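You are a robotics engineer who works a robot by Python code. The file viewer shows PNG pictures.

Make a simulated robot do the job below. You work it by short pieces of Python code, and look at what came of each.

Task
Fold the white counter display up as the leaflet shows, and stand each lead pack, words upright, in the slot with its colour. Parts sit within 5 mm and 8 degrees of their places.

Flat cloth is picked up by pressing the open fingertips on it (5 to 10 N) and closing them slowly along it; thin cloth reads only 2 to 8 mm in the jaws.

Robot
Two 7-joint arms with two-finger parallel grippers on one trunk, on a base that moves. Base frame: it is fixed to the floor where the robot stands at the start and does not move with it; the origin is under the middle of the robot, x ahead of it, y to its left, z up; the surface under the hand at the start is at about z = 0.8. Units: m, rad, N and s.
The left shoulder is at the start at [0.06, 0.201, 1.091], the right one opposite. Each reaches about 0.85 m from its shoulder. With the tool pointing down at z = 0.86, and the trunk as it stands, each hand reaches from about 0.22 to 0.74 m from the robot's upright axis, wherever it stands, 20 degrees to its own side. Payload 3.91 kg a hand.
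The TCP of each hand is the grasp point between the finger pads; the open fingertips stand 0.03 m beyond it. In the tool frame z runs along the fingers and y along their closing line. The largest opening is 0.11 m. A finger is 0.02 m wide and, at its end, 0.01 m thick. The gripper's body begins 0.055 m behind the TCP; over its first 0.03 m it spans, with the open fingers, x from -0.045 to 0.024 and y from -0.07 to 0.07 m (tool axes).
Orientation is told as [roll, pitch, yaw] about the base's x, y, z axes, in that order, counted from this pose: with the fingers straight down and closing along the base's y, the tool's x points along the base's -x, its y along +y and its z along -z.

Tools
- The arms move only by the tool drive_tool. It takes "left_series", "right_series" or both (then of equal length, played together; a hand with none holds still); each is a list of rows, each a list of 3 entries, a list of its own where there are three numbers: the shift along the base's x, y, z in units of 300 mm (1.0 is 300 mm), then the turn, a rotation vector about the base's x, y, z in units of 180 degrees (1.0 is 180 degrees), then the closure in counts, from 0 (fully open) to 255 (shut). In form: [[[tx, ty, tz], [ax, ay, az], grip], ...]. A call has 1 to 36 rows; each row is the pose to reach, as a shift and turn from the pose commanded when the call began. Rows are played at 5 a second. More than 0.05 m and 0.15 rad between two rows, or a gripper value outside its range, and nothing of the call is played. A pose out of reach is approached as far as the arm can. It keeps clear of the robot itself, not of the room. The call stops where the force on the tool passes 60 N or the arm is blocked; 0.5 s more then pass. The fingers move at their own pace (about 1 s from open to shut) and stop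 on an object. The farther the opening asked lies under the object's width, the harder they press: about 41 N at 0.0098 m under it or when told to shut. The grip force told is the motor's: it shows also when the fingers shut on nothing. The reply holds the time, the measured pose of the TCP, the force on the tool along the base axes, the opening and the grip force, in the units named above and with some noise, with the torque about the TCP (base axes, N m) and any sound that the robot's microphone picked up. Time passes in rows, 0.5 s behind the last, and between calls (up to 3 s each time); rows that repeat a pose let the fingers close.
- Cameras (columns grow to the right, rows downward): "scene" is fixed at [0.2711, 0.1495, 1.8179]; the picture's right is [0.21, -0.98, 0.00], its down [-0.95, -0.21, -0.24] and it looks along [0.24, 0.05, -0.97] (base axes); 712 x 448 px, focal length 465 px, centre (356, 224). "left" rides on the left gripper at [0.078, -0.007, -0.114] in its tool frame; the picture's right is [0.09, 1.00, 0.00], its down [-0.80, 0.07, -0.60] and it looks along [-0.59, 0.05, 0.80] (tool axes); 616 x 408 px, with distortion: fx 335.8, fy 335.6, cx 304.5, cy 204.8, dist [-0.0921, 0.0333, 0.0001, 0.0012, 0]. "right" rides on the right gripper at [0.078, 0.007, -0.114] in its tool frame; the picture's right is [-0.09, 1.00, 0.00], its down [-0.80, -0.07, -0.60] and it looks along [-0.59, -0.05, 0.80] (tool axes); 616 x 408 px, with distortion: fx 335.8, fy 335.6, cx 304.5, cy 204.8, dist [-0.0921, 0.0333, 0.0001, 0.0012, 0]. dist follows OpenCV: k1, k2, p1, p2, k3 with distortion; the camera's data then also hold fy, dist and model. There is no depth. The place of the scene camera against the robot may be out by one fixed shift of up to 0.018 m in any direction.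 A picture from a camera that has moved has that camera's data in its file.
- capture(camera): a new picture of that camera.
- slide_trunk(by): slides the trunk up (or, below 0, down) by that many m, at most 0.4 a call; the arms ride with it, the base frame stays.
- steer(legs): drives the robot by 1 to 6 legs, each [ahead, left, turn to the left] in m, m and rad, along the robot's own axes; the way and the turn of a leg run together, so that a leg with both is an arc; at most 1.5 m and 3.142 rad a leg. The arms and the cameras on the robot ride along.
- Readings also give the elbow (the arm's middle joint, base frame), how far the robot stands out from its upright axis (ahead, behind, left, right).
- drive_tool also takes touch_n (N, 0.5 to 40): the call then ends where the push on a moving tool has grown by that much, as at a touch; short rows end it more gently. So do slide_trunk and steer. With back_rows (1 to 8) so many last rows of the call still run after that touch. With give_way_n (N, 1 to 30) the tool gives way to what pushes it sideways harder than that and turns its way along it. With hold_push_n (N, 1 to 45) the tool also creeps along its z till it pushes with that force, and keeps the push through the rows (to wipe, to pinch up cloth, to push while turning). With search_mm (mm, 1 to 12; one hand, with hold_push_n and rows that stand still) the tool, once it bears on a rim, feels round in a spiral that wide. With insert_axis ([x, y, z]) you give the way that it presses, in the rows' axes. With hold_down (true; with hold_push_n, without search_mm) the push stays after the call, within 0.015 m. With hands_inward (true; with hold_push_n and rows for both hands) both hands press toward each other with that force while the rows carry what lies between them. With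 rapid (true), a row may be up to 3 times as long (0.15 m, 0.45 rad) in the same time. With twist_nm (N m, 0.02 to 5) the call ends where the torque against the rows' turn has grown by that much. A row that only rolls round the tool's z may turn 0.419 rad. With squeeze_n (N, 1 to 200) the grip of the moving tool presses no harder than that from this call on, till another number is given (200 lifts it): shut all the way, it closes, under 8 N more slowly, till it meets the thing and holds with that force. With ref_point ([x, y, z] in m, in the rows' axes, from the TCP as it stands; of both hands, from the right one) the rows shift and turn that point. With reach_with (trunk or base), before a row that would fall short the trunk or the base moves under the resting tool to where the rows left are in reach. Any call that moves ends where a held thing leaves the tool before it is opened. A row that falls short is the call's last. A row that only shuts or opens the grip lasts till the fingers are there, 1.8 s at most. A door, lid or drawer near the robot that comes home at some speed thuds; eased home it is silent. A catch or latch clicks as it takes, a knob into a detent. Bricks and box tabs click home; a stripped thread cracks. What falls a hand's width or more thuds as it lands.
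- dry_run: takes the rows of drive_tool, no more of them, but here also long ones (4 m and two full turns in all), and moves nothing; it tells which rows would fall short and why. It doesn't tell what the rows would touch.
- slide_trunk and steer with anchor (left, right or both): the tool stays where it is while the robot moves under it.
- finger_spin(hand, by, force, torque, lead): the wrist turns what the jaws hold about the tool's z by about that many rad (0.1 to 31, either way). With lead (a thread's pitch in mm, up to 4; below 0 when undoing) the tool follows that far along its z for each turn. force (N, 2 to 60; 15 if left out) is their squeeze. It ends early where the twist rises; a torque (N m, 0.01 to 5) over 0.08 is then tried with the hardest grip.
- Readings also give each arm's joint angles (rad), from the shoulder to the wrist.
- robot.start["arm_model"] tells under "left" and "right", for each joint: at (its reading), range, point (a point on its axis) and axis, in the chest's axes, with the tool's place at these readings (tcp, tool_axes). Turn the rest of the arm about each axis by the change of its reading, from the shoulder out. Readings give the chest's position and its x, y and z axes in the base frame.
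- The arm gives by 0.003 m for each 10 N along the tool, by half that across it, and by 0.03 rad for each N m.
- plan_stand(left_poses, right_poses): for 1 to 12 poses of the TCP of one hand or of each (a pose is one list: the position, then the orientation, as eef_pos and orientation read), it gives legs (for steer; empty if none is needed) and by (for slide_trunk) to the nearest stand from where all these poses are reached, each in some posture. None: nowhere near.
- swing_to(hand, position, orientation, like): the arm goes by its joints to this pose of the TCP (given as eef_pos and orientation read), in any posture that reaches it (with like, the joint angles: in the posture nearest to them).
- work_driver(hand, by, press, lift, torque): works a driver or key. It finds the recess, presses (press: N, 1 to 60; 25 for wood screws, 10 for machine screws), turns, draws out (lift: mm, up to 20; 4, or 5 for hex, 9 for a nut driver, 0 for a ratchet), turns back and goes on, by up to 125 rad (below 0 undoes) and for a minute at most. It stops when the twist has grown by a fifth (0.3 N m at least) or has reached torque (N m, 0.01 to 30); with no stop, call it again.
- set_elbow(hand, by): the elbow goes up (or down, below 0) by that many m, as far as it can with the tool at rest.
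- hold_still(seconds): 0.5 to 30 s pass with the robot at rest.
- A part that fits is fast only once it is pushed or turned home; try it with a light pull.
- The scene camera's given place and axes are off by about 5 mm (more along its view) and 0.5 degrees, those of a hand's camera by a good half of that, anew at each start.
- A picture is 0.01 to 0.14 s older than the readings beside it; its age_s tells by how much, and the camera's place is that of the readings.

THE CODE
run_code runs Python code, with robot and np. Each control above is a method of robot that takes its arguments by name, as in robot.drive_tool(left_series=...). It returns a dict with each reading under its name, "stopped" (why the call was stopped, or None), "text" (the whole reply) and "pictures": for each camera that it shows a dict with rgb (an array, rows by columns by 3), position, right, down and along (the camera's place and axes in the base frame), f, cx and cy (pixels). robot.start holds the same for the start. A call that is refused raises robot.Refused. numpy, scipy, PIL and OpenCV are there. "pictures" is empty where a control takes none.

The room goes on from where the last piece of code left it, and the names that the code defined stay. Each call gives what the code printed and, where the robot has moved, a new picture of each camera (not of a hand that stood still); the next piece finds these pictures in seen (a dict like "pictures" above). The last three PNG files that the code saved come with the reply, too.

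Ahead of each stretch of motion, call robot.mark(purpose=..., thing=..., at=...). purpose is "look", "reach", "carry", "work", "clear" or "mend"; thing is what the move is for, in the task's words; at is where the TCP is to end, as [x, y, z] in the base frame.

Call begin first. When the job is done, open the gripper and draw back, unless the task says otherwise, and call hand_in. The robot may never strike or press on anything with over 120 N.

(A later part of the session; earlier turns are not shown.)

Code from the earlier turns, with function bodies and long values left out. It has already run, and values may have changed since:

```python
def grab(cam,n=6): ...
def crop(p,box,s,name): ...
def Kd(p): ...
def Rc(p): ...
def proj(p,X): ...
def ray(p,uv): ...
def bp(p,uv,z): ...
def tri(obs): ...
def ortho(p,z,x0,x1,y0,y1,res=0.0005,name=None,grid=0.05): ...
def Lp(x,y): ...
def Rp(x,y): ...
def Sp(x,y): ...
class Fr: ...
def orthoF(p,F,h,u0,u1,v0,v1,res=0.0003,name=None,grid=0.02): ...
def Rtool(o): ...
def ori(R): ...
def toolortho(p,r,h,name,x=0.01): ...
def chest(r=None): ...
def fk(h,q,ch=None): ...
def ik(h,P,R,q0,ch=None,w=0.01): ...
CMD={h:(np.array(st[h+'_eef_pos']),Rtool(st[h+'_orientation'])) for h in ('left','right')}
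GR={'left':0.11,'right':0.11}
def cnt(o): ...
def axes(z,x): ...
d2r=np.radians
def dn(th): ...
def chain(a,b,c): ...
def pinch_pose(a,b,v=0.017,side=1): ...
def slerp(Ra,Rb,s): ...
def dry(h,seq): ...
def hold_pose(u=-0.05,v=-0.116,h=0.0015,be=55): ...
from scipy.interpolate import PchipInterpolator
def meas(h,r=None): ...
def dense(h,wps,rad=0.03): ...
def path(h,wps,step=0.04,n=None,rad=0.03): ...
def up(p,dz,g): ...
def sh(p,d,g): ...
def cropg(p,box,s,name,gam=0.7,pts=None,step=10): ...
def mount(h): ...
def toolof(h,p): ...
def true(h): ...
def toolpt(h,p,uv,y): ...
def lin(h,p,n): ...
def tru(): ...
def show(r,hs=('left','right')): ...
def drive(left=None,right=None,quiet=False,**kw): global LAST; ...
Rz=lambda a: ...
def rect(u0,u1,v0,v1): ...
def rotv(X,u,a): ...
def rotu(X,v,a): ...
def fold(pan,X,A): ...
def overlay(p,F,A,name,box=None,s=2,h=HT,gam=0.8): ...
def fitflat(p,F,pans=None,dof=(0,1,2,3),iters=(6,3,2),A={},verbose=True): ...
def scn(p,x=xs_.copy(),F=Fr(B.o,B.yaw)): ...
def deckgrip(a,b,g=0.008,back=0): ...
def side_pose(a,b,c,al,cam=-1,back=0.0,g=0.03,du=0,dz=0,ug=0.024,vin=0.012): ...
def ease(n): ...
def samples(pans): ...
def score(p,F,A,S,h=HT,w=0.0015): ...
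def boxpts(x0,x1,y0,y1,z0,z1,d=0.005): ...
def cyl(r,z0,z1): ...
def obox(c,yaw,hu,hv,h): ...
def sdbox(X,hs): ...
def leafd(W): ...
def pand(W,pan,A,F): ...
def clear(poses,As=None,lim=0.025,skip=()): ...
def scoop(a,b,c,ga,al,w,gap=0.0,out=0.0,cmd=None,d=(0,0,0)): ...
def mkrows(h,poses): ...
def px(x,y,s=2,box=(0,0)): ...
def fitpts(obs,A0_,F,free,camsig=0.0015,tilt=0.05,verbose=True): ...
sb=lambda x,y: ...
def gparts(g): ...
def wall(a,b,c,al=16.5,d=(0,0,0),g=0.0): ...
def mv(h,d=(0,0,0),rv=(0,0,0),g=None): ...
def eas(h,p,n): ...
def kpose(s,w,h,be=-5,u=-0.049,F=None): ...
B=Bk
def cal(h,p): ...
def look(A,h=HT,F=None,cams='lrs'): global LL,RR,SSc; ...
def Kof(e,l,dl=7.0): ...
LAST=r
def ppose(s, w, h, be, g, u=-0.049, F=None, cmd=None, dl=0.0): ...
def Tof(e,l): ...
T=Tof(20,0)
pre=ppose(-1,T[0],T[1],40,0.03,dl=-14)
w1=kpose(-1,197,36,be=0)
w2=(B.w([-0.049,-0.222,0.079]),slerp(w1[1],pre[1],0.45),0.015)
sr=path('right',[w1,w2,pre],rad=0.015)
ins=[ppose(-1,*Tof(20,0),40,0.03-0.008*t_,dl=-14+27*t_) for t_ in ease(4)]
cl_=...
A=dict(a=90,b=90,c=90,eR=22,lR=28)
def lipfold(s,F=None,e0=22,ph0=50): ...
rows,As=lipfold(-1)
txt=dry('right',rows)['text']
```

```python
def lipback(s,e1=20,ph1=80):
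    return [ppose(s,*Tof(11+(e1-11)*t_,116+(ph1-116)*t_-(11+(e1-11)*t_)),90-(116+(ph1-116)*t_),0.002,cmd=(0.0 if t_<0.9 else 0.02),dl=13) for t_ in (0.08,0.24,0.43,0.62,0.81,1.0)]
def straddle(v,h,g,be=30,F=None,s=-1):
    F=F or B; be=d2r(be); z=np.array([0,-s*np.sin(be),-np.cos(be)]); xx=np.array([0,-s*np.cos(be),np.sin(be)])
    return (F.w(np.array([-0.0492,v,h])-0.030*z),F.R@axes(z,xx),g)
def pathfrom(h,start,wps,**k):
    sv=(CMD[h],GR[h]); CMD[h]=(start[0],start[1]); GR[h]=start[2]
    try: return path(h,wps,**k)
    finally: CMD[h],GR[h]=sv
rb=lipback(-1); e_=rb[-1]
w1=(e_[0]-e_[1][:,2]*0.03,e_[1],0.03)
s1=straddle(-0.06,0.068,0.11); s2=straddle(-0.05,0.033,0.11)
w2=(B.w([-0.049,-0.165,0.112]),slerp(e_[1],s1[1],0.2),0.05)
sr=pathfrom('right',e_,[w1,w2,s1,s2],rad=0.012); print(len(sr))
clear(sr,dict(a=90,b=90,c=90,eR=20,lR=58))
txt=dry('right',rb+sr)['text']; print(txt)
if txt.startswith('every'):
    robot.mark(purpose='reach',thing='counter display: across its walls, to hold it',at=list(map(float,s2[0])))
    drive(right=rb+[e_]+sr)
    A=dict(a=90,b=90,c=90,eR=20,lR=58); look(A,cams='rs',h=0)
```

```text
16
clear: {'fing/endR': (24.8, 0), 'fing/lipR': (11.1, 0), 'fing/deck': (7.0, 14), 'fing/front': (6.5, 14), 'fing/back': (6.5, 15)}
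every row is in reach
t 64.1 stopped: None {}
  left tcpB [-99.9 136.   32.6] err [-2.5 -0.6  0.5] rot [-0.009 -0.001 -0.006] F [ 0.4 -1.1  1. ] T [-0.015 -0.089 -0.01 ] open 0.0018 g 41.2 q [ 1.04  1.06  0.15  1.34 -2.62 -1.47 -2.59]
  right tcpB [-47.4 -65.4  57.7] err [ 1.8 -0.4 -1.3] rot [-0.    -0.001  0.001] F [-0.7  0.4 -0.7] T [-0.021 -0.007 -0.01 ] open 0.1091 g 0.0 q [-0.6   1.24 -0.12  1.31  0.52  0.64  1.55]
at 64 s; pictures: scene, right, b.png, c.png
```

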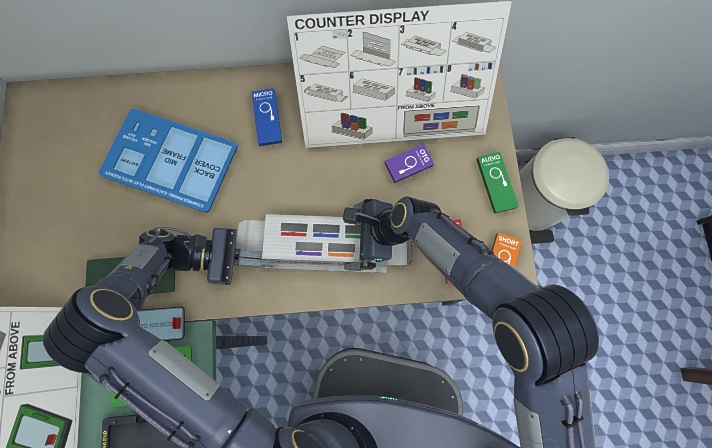

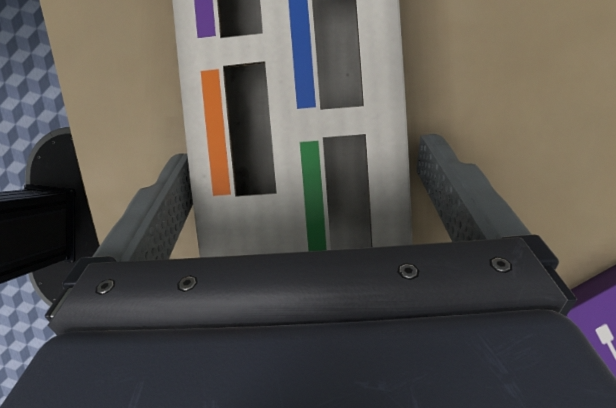

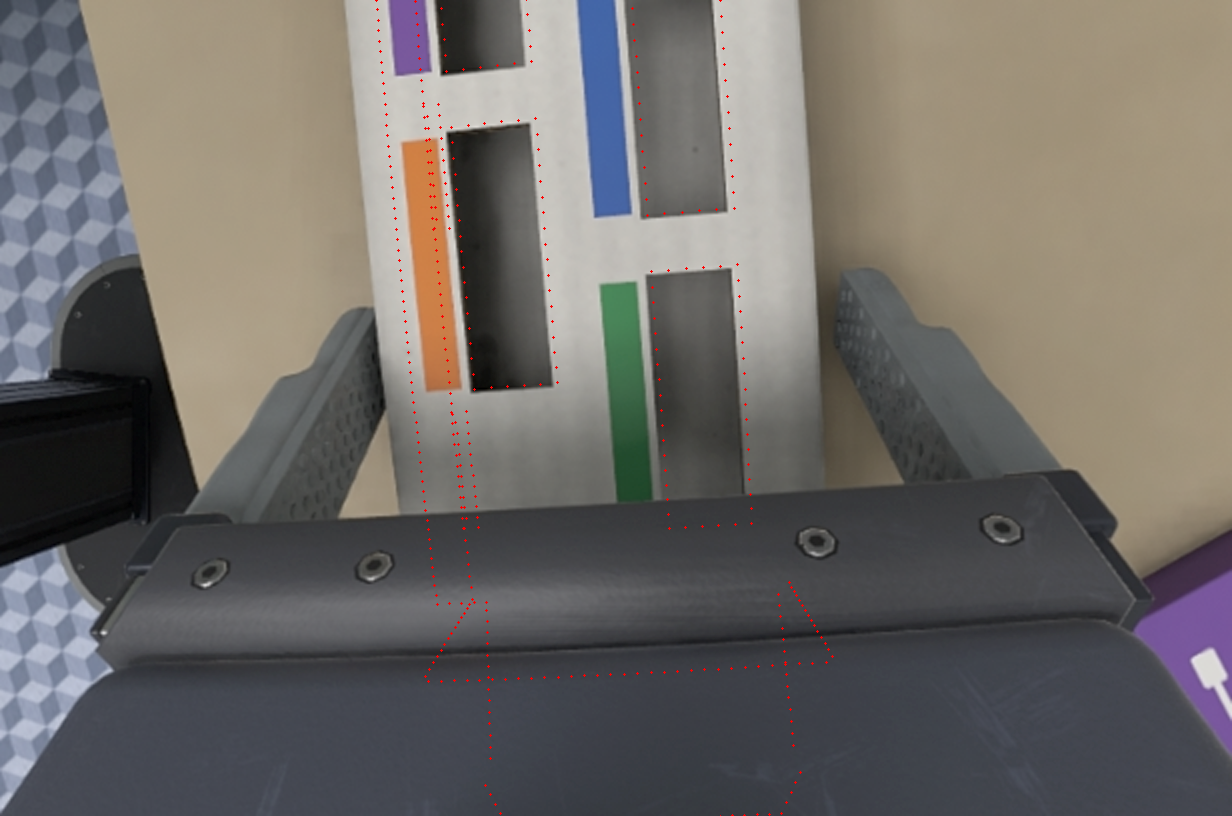

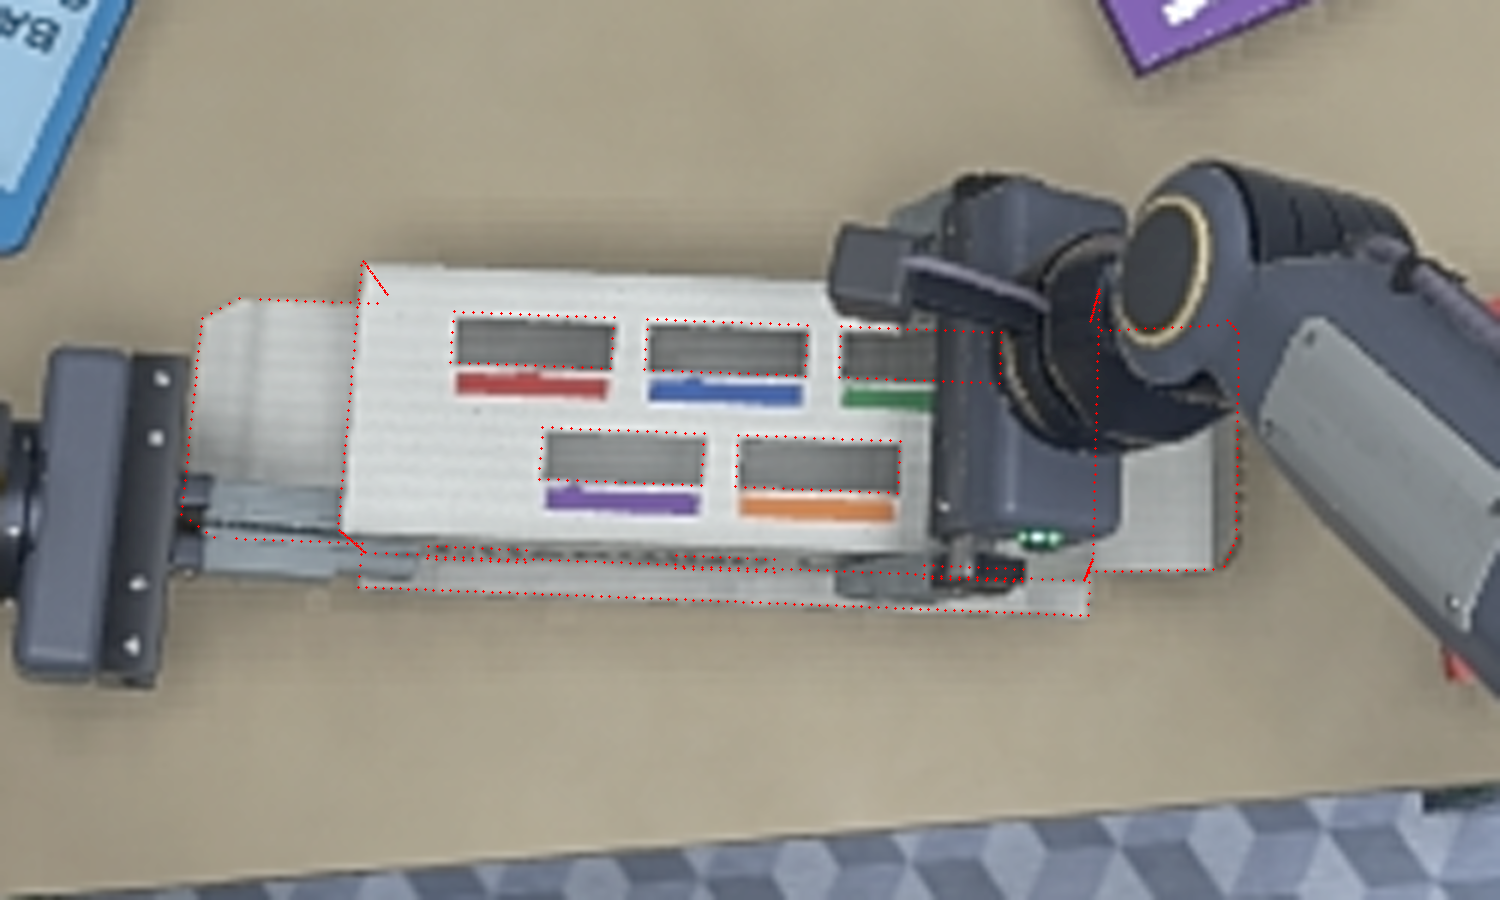

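```python
robot.mark(purpose='work',thing='counter display: hold it across its walls',at=list(map(float,CMD['right'][0])))
t_=mv('right',(-1.5,0,0),g=0.085)
drive(right=[mv('right',(-1.5,0,0),g=0.104),t_],squeeze_n=25)
def ikseq(h,seq,q=None,ch=None,verbose=True):
    q=np.array(LAST[h+'_joint angles']) if q is None else np.array(q,float); out=[]
    for s in seq:
        q,e=ik(h,s[0],s[1],q,ch); out.append(q)
        if verbose: print('   ',q.round(2),round(e,3))
    return out
seqL=[ppose(1,204,20,30,0.03,dl=13),ppose(1,*Tof(22,28),40,0.002,dl=13),ppose(1,*Tof(16,70),4,0.002,dl=13),ppose(1,*Tof(11,105),-26,0.002,dl=13)]
print('normal'); qn=ikseq('left',seqL,[0.8,1,0.1,1.4,0,0.9,-0.5])
flip=lambda s:(s[0],s[1]@np.diag([-1.,-1,1]),s[2])
print('flipped, camera far'); ikseq('left',[flip(s) for s in seqL])
c=CMD['left']; out=(c[0]-c[1][:,2]*0.045+[0,0,0.005],c[1],0.02)
print(dry('left',[out]+[flip(s) for s in seqL])['text'])
print(dry('left',[out]+seqL)['text'])
```

```text
t 65.2 stopped: None {}
  left tcpB [-99.8 136.1  32.6] err [-2.3 -0.5  0.5] rot [-0.009 -0.001 -0.005] F [-0.1  0.3  1.2] T [-0.058 -0.102  0.09 ] open 0.0018 g 40.6 q [ 1.04  1.06  0.15  1.34 -2.62 -1.47 -2.59]
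  right tcpB [-50.7 -64.3  58.1] err [ 0.   0.7 -0.9] rot [-0.003  0.001 -0.002] F [ 0.2  1.  -0.3] T [-0.003 -0.02   0.01 ] open 0.0962 g 23.4 q [-0.6   1.24 -0.13  1.31  0.52  0.64  1.55]
normal
    [ 0.9   0.81  0.19  1.4   0.05  1.   -0.64] 0.0
    [ 0.98  0.87  0.25  1.3   0.14  1.16 -0.72] 0.0
    [ 0.49  0.68 -0.12  1.65 -0.25  0.67 -0.22] 0.0
    [-0.19  0.93 -0.73  1.77 -0.49  0.49  0.35] 0.0
flipped, camera far
    [ 0.49  0.85 -0.48  1.4  -2.54 -1.1  -1.  ] 0.0
    [ 0.58  0.9  -0.44  1.3  -2.48 -1.29 -1.04] 0.0
    [ 0.03  0.84 -0.82  1.65 -2.6  -0.72 -0.82] 0.0
    [-0.43  1.23 -1.18  1.77 -2.58 -0.5  -0.5 ] 0.0
every row is in reach
left hand would fall short: row 2, 3, 4, 5 (row 2: joint 5, 7 at its end (1 is at the shoulder); short by 0.032 m and 1.065 rad; another posture of the arm reaches the last pose; with reach_with the robot looks for a place from which the rows are in reach)
at 65 s; pictures: scene, right
```

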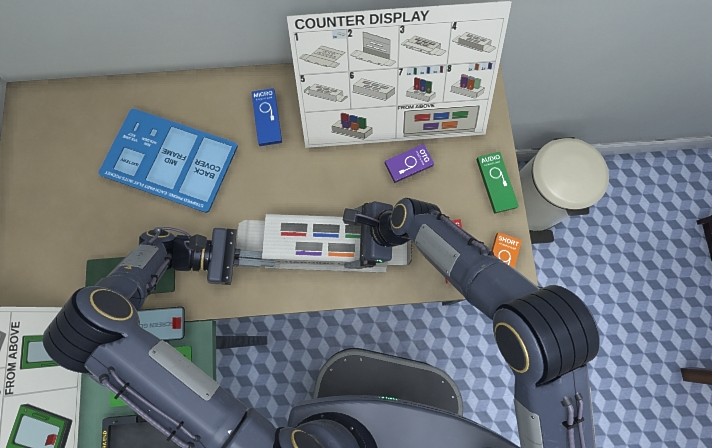

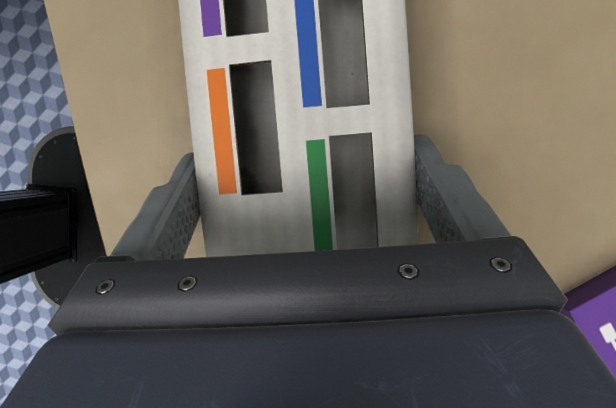

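```python
_pp=ppose
def ppose(s,*a,**k):
    p=_pp(s,*a,**k); return flip(p) if s>0 else p
BH=Fr(B.o+[0,0,0.020],B.yaw)
c=CMD['left']; out=(c[0]-c[1][:,2]*0.04+[0,0,0.004],c[1],0.02)
p2=ppose(1,205,-1,30,0.034,dl=13,F=BH); p1=ppose(1,205,-1,30,0.034,dl=-20,F=BH)
w1=(B.w([-0.075,0.215,0.085]),slerp(c[1],p1[1],0.4),0.025)
sl=[(c[0],c[1],0.02)]+pathfrom('left',(c[0],c[1],0.02),[out,w1,p1,p2],rad=0.015); n=len(sl); print(n)
cr=CMD['right']; sr=[up(cr,0,0.085)]*(n-8)+[up(cr,0.02*t_,0.085) for t_ in ease(5)]
A=dict(a=90,b=90,c=90,eR=20,lR=58)
clear(sl[1:n-8],A); Bk=B; B=BH; clear(sl[n-8:],A); B=Bk
txt=dry('left',sl+[flip(s) for s in seqL])['text']; print(txt)
if txt.startswith('every'):
    robot.mark(purpose='reach',thing='counter display: lip of the left end flap',at=list(map(float,p2[0])))
    drive(left=sl,right=sr)
    look(A,cams='ls',F=BH)
```

```text
18
clear: {'fing/table': (18.6, 0), 'fing/floor': (16.0, 0), 'fing/deck': (7.3, 0), 'fing/front': (7.4, 0), 'fing/endL': (17.4, 0), 'body/table': (9.4, 0), 'body/lipL': (17.8, 0)}
clear: {'fing/lipL': (4.9, 7), 'fing/table': (2.7, 7), 'fing/endL': (2.1, 7)}
every row is in reach
t 69.7 stopped: None {}
  left tcpB [-48.6 201.   41. ] err [ 0.4  2.3 -1.3] rot [-0.009 -0.001  0.002] F [ 0.5  0.  -0.2] T [-0.013 -0.018  0.01 ] open 0.0337 g 0.0 q [ 0.51  0.84 -0.46  1.41 -2.55 -1.1  -1.  ]
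  right tcpB [-50.1 -64.7  79.4] err [0.6 0.3 0.4] rot [-0.003  0.002  0.001] F [ 0.3  0.2 -0.8] T [-0.044 -0.023  0.03 ] open 0.0962 g 23.1 q [-0.63  1.2  -0.14  1.32  0.52  0.67  1.58]
at 70 s; pictures: scene, right, left, a.png, c.png
```

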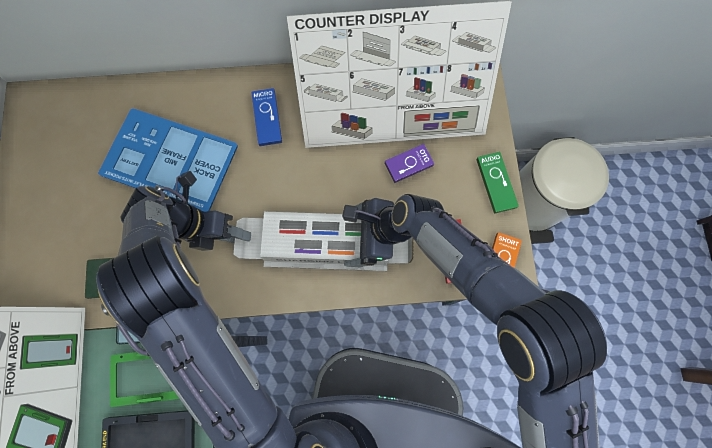

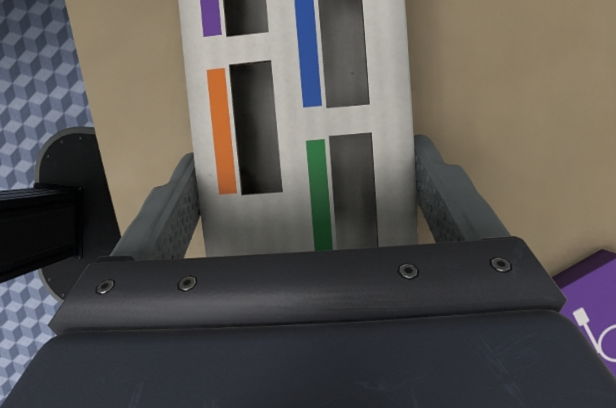

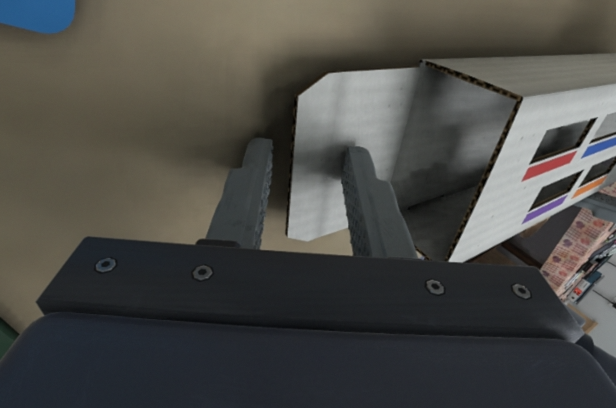

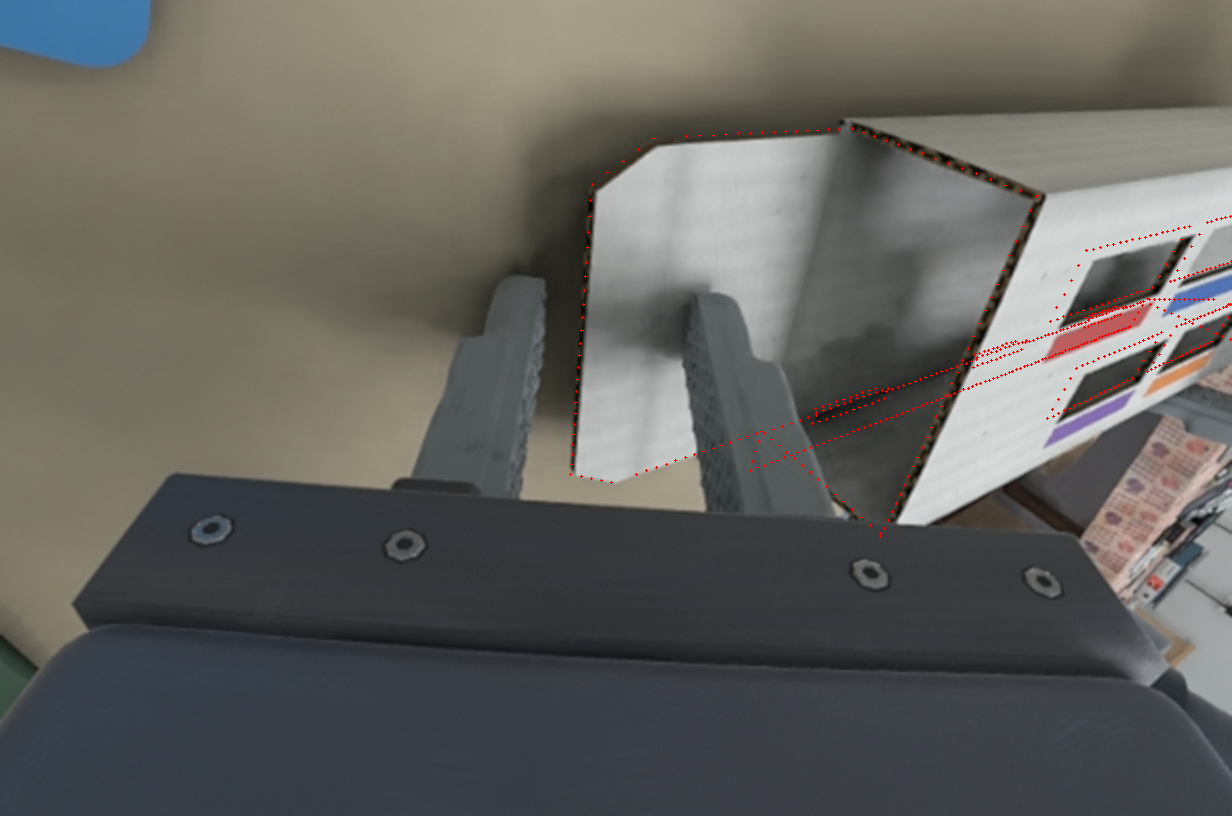

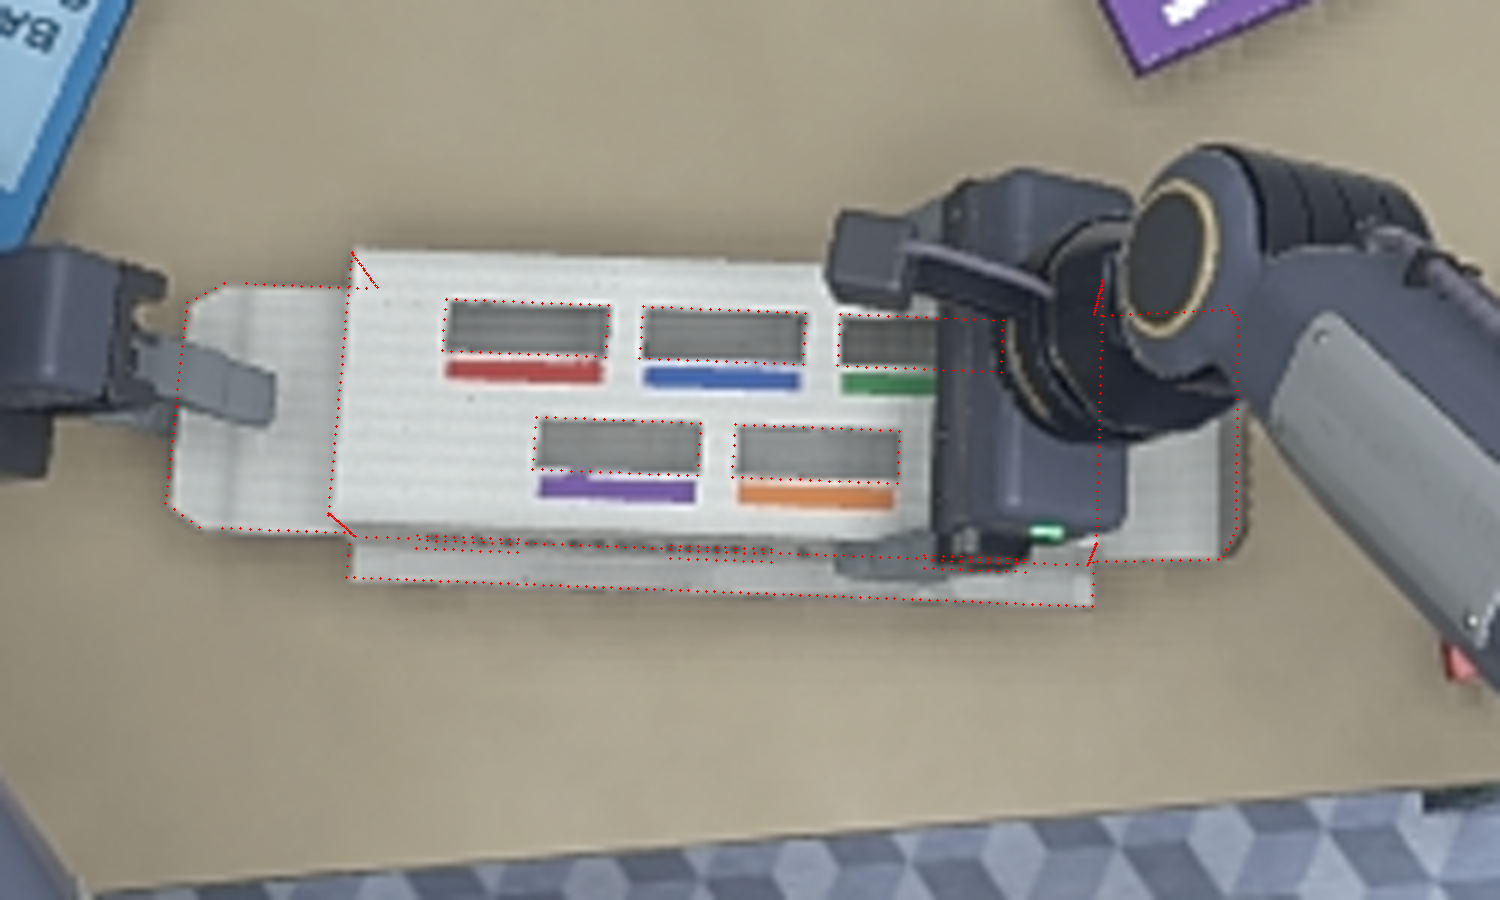

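```python
CMD['left']=(CMD['left'][0]+B.R@np.array([0,0.0016,-0.0009]),CMD['left'][1])
cr=CMD['right']
fr=[0,0,0.1,0.3,0.55,0.8,0.95,1]
sr=[up(cr,-0.0225*t_,0.085) for t_ in fr]
sl=[ppose(1,w,h,be,g,dl=13) for w,h,be,g in ((202.5,19.5,30,.034),(199.5,20,30,.034),(199,20.3,31,.033),(198.5,20.6,32,.031),(197.8,21,34,.028),(196.6,22,36,.025),(195.3,23.5,38,.022),(194.6,25,40,.018))]
sl+=[ppose(1,*Tof(21,8),40,0.013,dl=13,cmd=0.0),ppose(1,*Tof(22,18),40,0.007,dl=13,cmd=0.0),ppose(1,*Tof(22,28),40,0.002,dl=13,cmd=0.0)]
robot.mark(purpose='work',thing='counter display: fold the left lip up',at=list(map(float,sl[-1][0])))
drive(left=sl,right=sr,squeeze_n=32)
A=dict(a=90,b=90,c=90,eR=20,lR=55,eL=22,lL=28); look(A,cams='ls')
rows,As=lipfold(1); print(dry('left',rows+lipback(1))['text'])
```

```text
t 72.1 stopped: None {}
  left tcpB [-48.7 198.3  48.3] err [ 0.3 -2.   0.8] rot [-0.011  0.002  0.003] F [-0.1 -0.9  0.5] T [-0.148  0.086  0.14 ] open 0.0019 g 33.2 q [ 0.6   0.89 -0.4   1.32 -2.5  -1.28 -1.03]
  right tcpB [-51.1 -66.4  58.3] err [-0.4 -1.4  1.8] rot [-0.001 -0.003  0.002] F [1.3 0.7 4. ] T [-0.063 -0.131  0.   ] open 0.096 g 32.3 q [-0.6   1.24 -0.12  1.31  0.52  0.64  1.54]
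every row is in reach
at 72 s; pictures: scene, right, left, a.png, c.png
```

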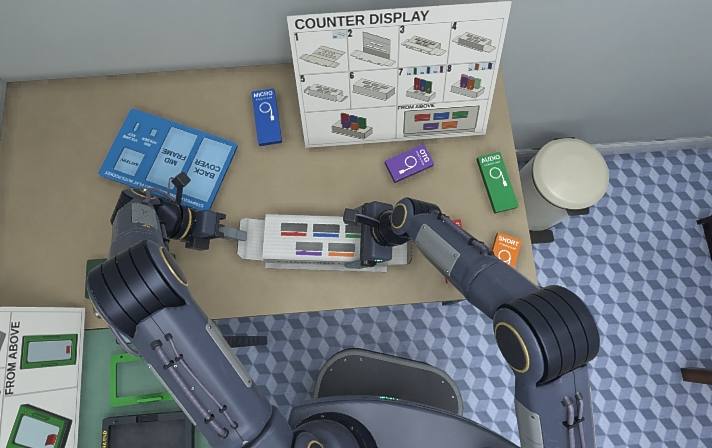

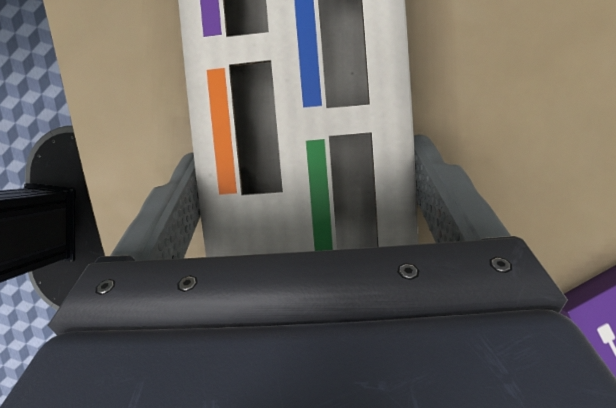

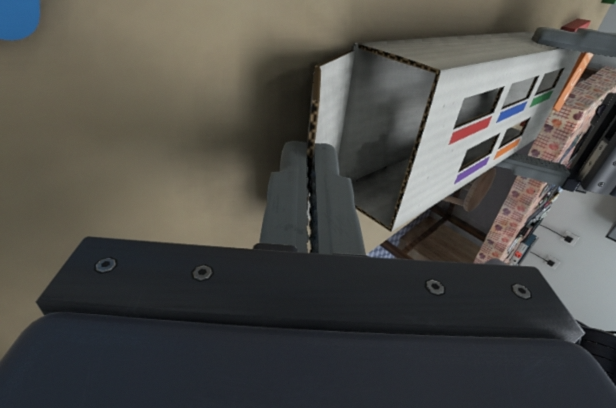

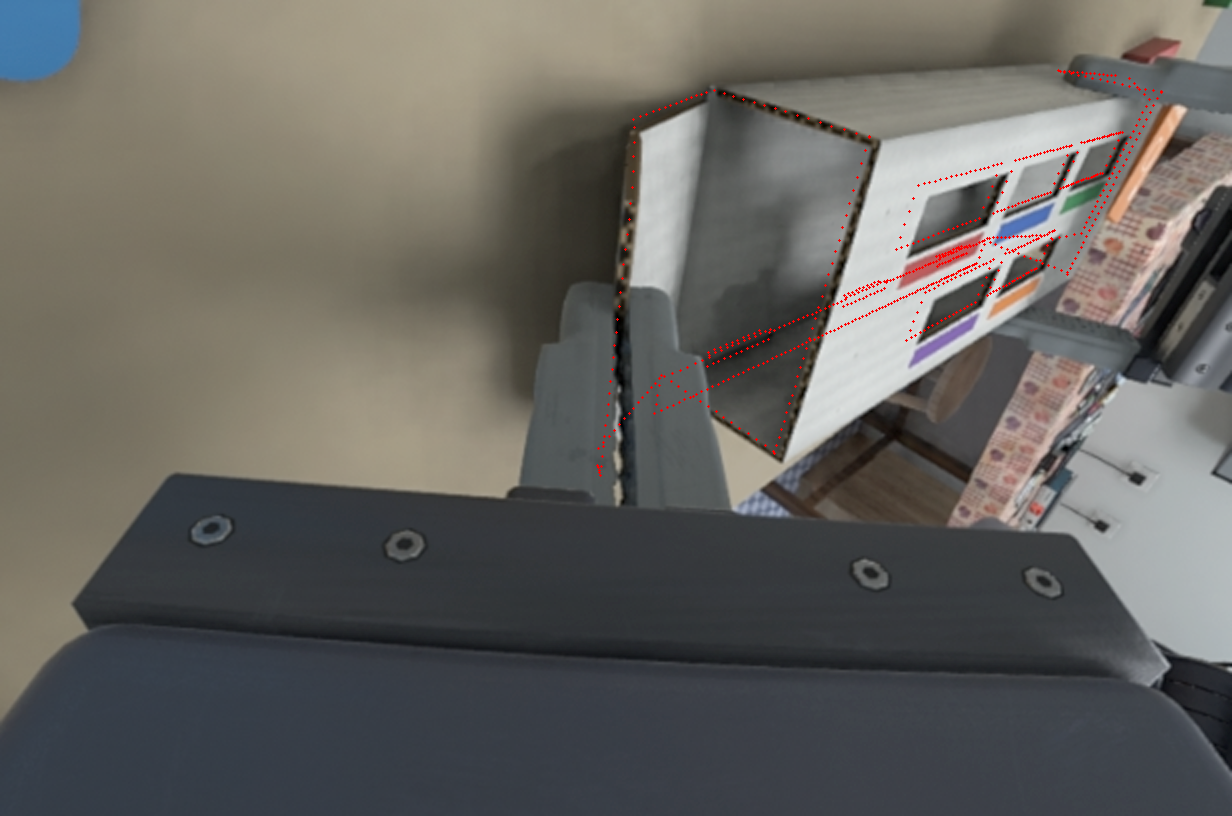

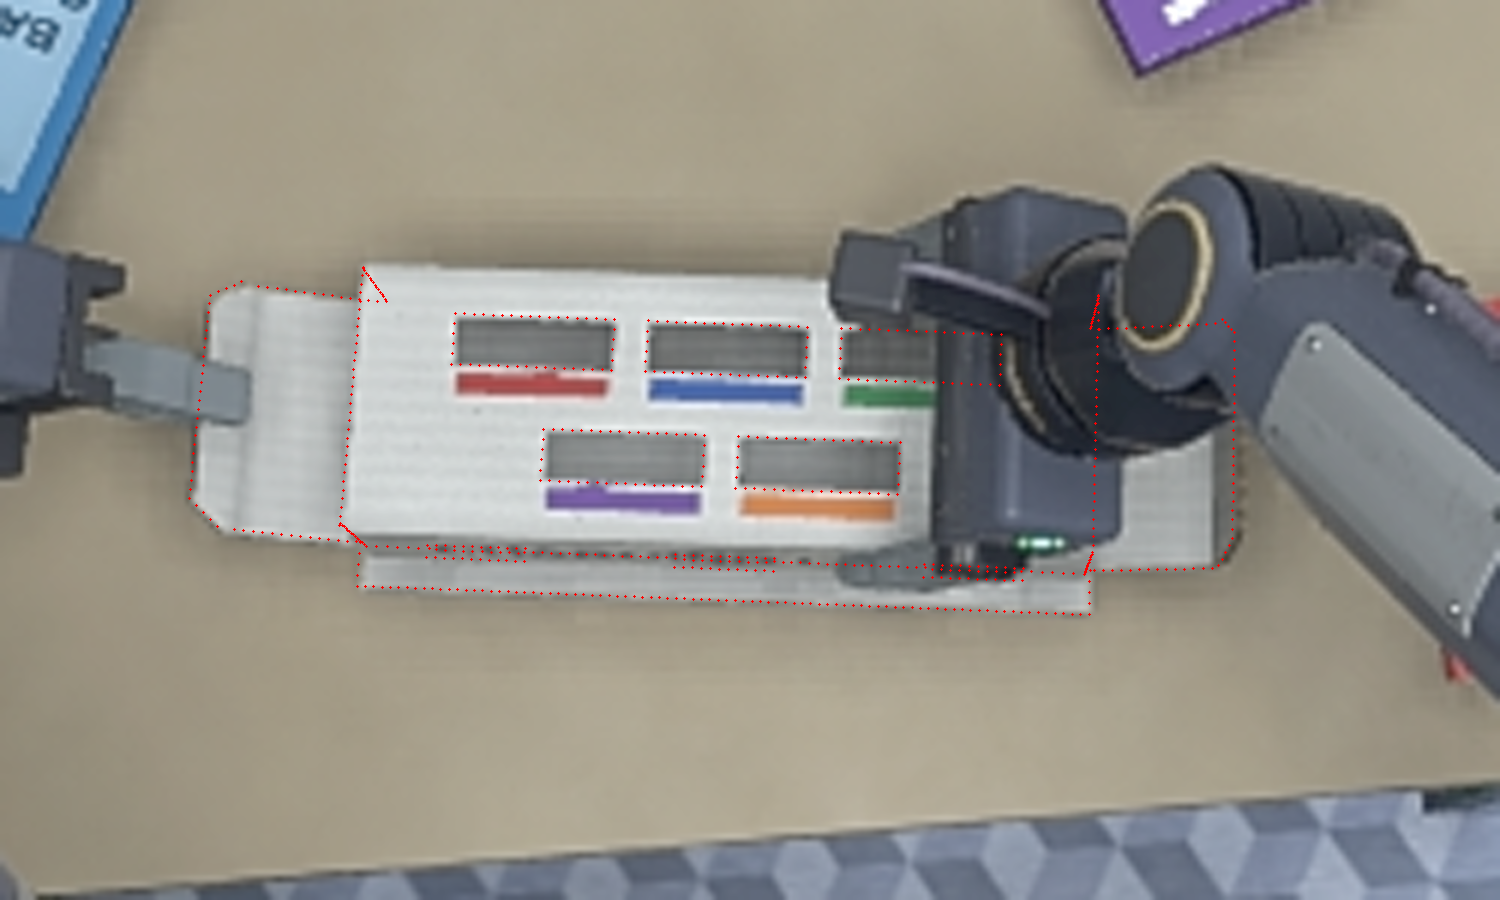

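```python
def tuck(s,e,l,sQ=10.0,g=12.5,be=45,ff=0.0,d=(0,0),F=None):
    er=d2r(e); ph=er+d2r(l); b=d2r(be)
    Lp=np.array([132.5+47*np.cos(er),1.3+47*np.sin(er)]); dd=np.array([np.cos(ph),np.sin(ph)]); no=np.array([np.sin(ph),-np.cos(ph)])
    a=np.array([np.sin(b),np.cos(b)]); n=np.array([-np.cos(b),np.sin(b)])
    if ph<np.pi-b: Q=Lp+(sQ+5.5+4*(np.pi-b-ph))*dd+5.25*no-5.5*n-4*a
    else: Q=Lp+sQ*dd+1.25*no
    Pp=Q-g*n-ff*np.array([np.cos(er),np.sin(er)])+np.array(d)
    return ppose(s,Pp[0],Pp[1],be,g/1000,F=F)
rows,As=lipfold(1)
kk=PchipInterpolator([0,1,2],np.array([(11,116),(46,104),(24,77.)]))
back=[ppose(1,*Tof(e,ph-e),90-ph,0.002,cmd=0.0,dl=13) for e,ph in kk(2*ease(11))]
e_=(back[-1][0],back[-1][1],0.0125)
pre=tuck(1,21,52,d=(6,0))
w1=(e_[0]-e_[1][:,2]*0.02,slerp(e_[1],pre[1],0.1),0.0125); w2=tuck(1,21,52,d=(7,12),be=38)
go=pathfrom('left',e_,[w1,w2,pre],rad=0.008,step=0.03)
A=dict(a=90,b=90,c=90,eR=20,lR=52,eL=21,lL=52); clear(go,A)
txt=dry('left',(rows+back)[::2]+go+[tuck(1,40,90),tuck(1,70,105)])['text']; print(txt)
if txt.startswith('every'):
    drive(left=rows+back+[e_])
    robot.mark(purpose='reach',thing='counter display: left end flap, behind its lip',at=list(map(float,pre[0])))
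    drive(left=go)
    look(A,cams='ls')
```

```text
clear: {'fing/endL': (19.7, 7), 'fing/lipL': (1.4, 0), 'fing/table': (12.9, 7)}
every row is in reach
t 77.7 stopped: None {}
  left tcpB [-50.  183.1  57.3] err [-1.  -1.   0.4] rot [-0.005 -0.002  0.006] F [-0.1  1.  -0.5] T [ 0.007 -0.021  0.   ] open 0.0129 g 0.6 q [ 0.05  0.88 -0.92  1.6  -2.37 -0.93 -1.03]
  right tcpB [-51.  -66.3  59.1] err [-0.3 -1.3  2.6] rot [ 0.001 -0.004  0.003] F [-1.4 -0.3  4. ] T [-0.069 -0.171  0.   ] open 0.096 g 31.9 q [-0.6   1.24 -0.12  1.32  0.52  0.63  1.54]
t 79.8 stopped: None {}
  left tcpB [-49.9 218.9  47.8] err [-0.9 -1.   2.1] rot [-0.003  0.003 -0.002] F [0.  0.  0.3] T [-0.023 -0.016 -0.01 ] open 0.0128 g 0.0 q [ 0.53  1.02 -0.69  1.2  -2.26 -1.52 -1.16]
  right tcpB [-50.9 -66.3  59.1] err [-0.2 -1.3  2.6] rot [ 0.001 -0.004  0.002] F [0.  0.  3.4] T [ 0.103 -0.17  -0.08 ] open 0.0959 g 32.0 q [-0.6   1.24 -0.12  1.32  0.52  0.63  1.54]
at 80 s; pictures: scene, left, a.png, c.png
```

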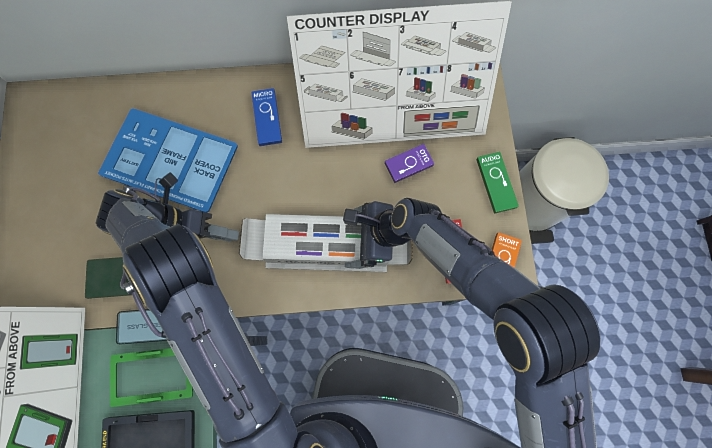

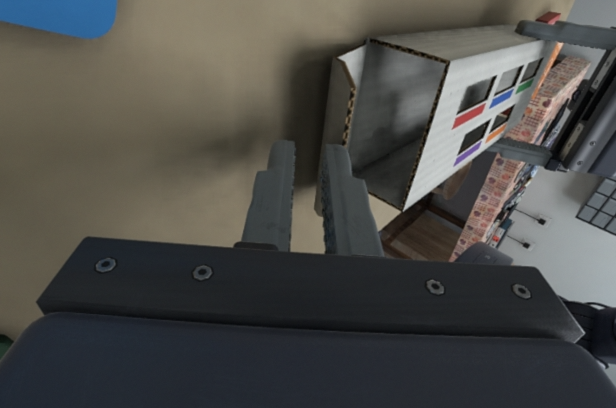

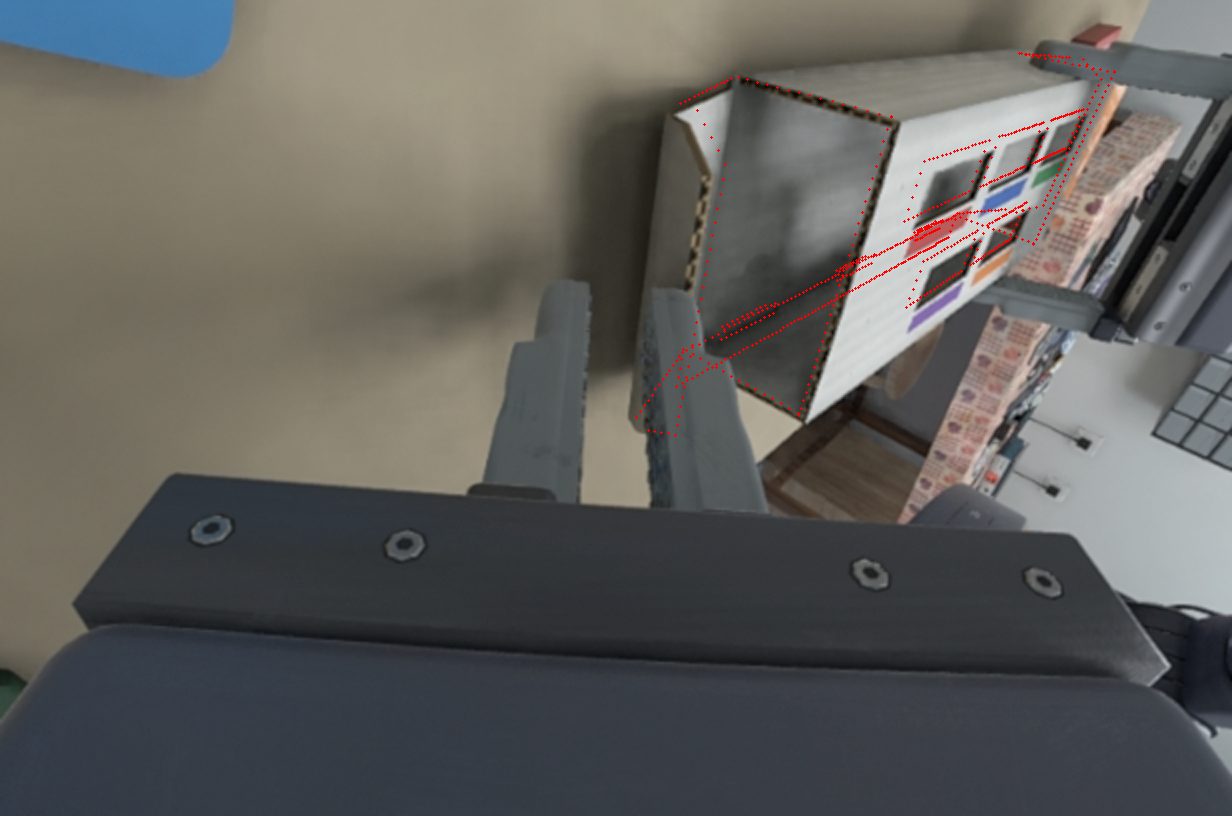

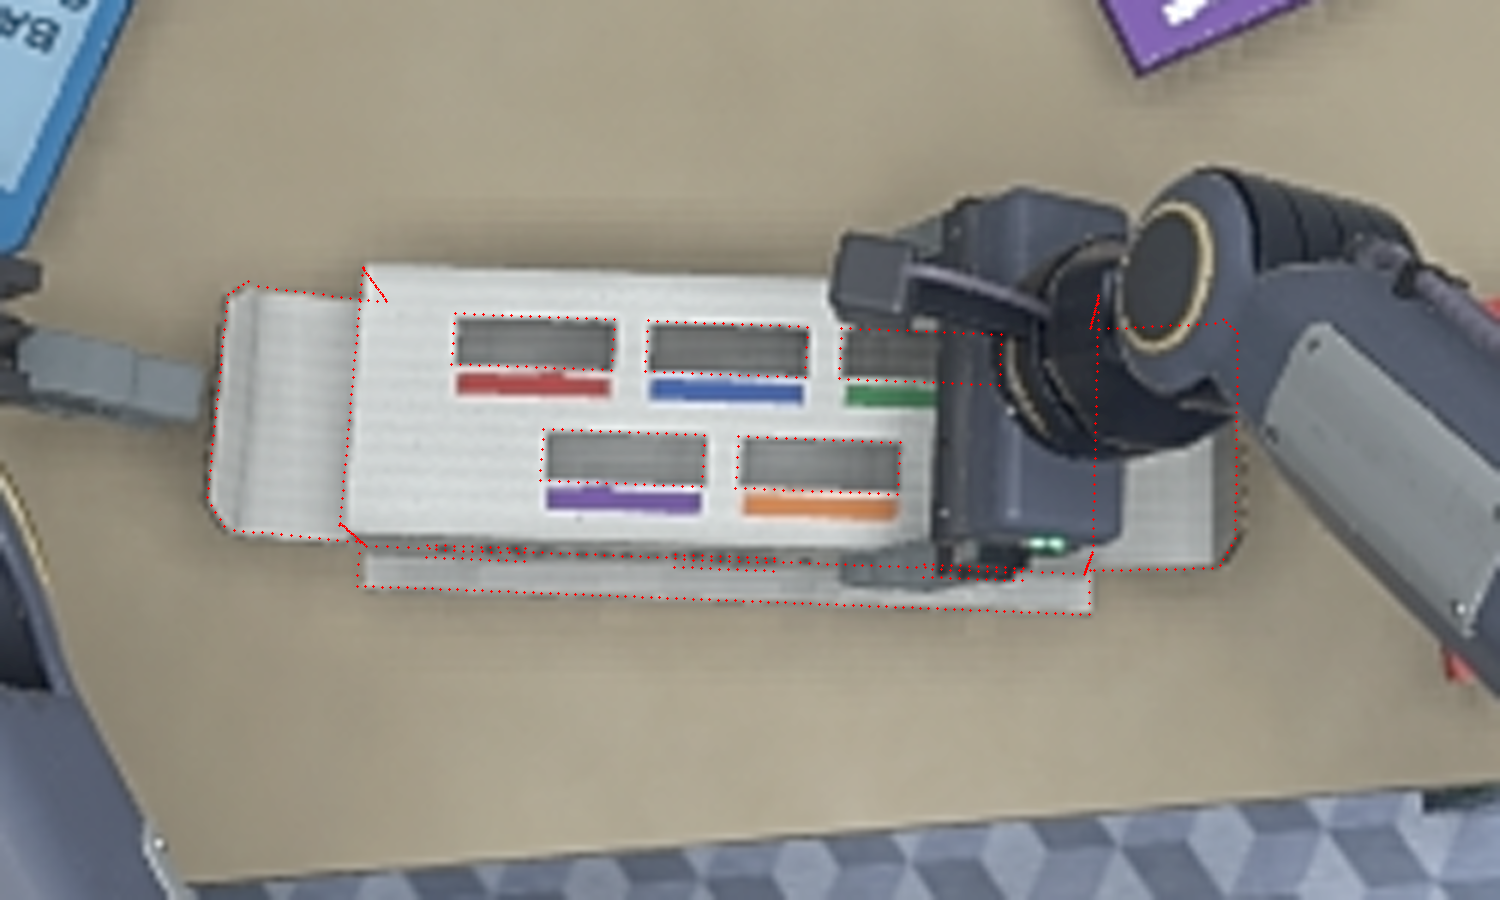

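```python
LL=cal('left',grab('left',8)); cropg(LL,(305,25,510,225),7,'a.png',gam=0.8)
```

```text
at 80 s; pictures: a.png
```

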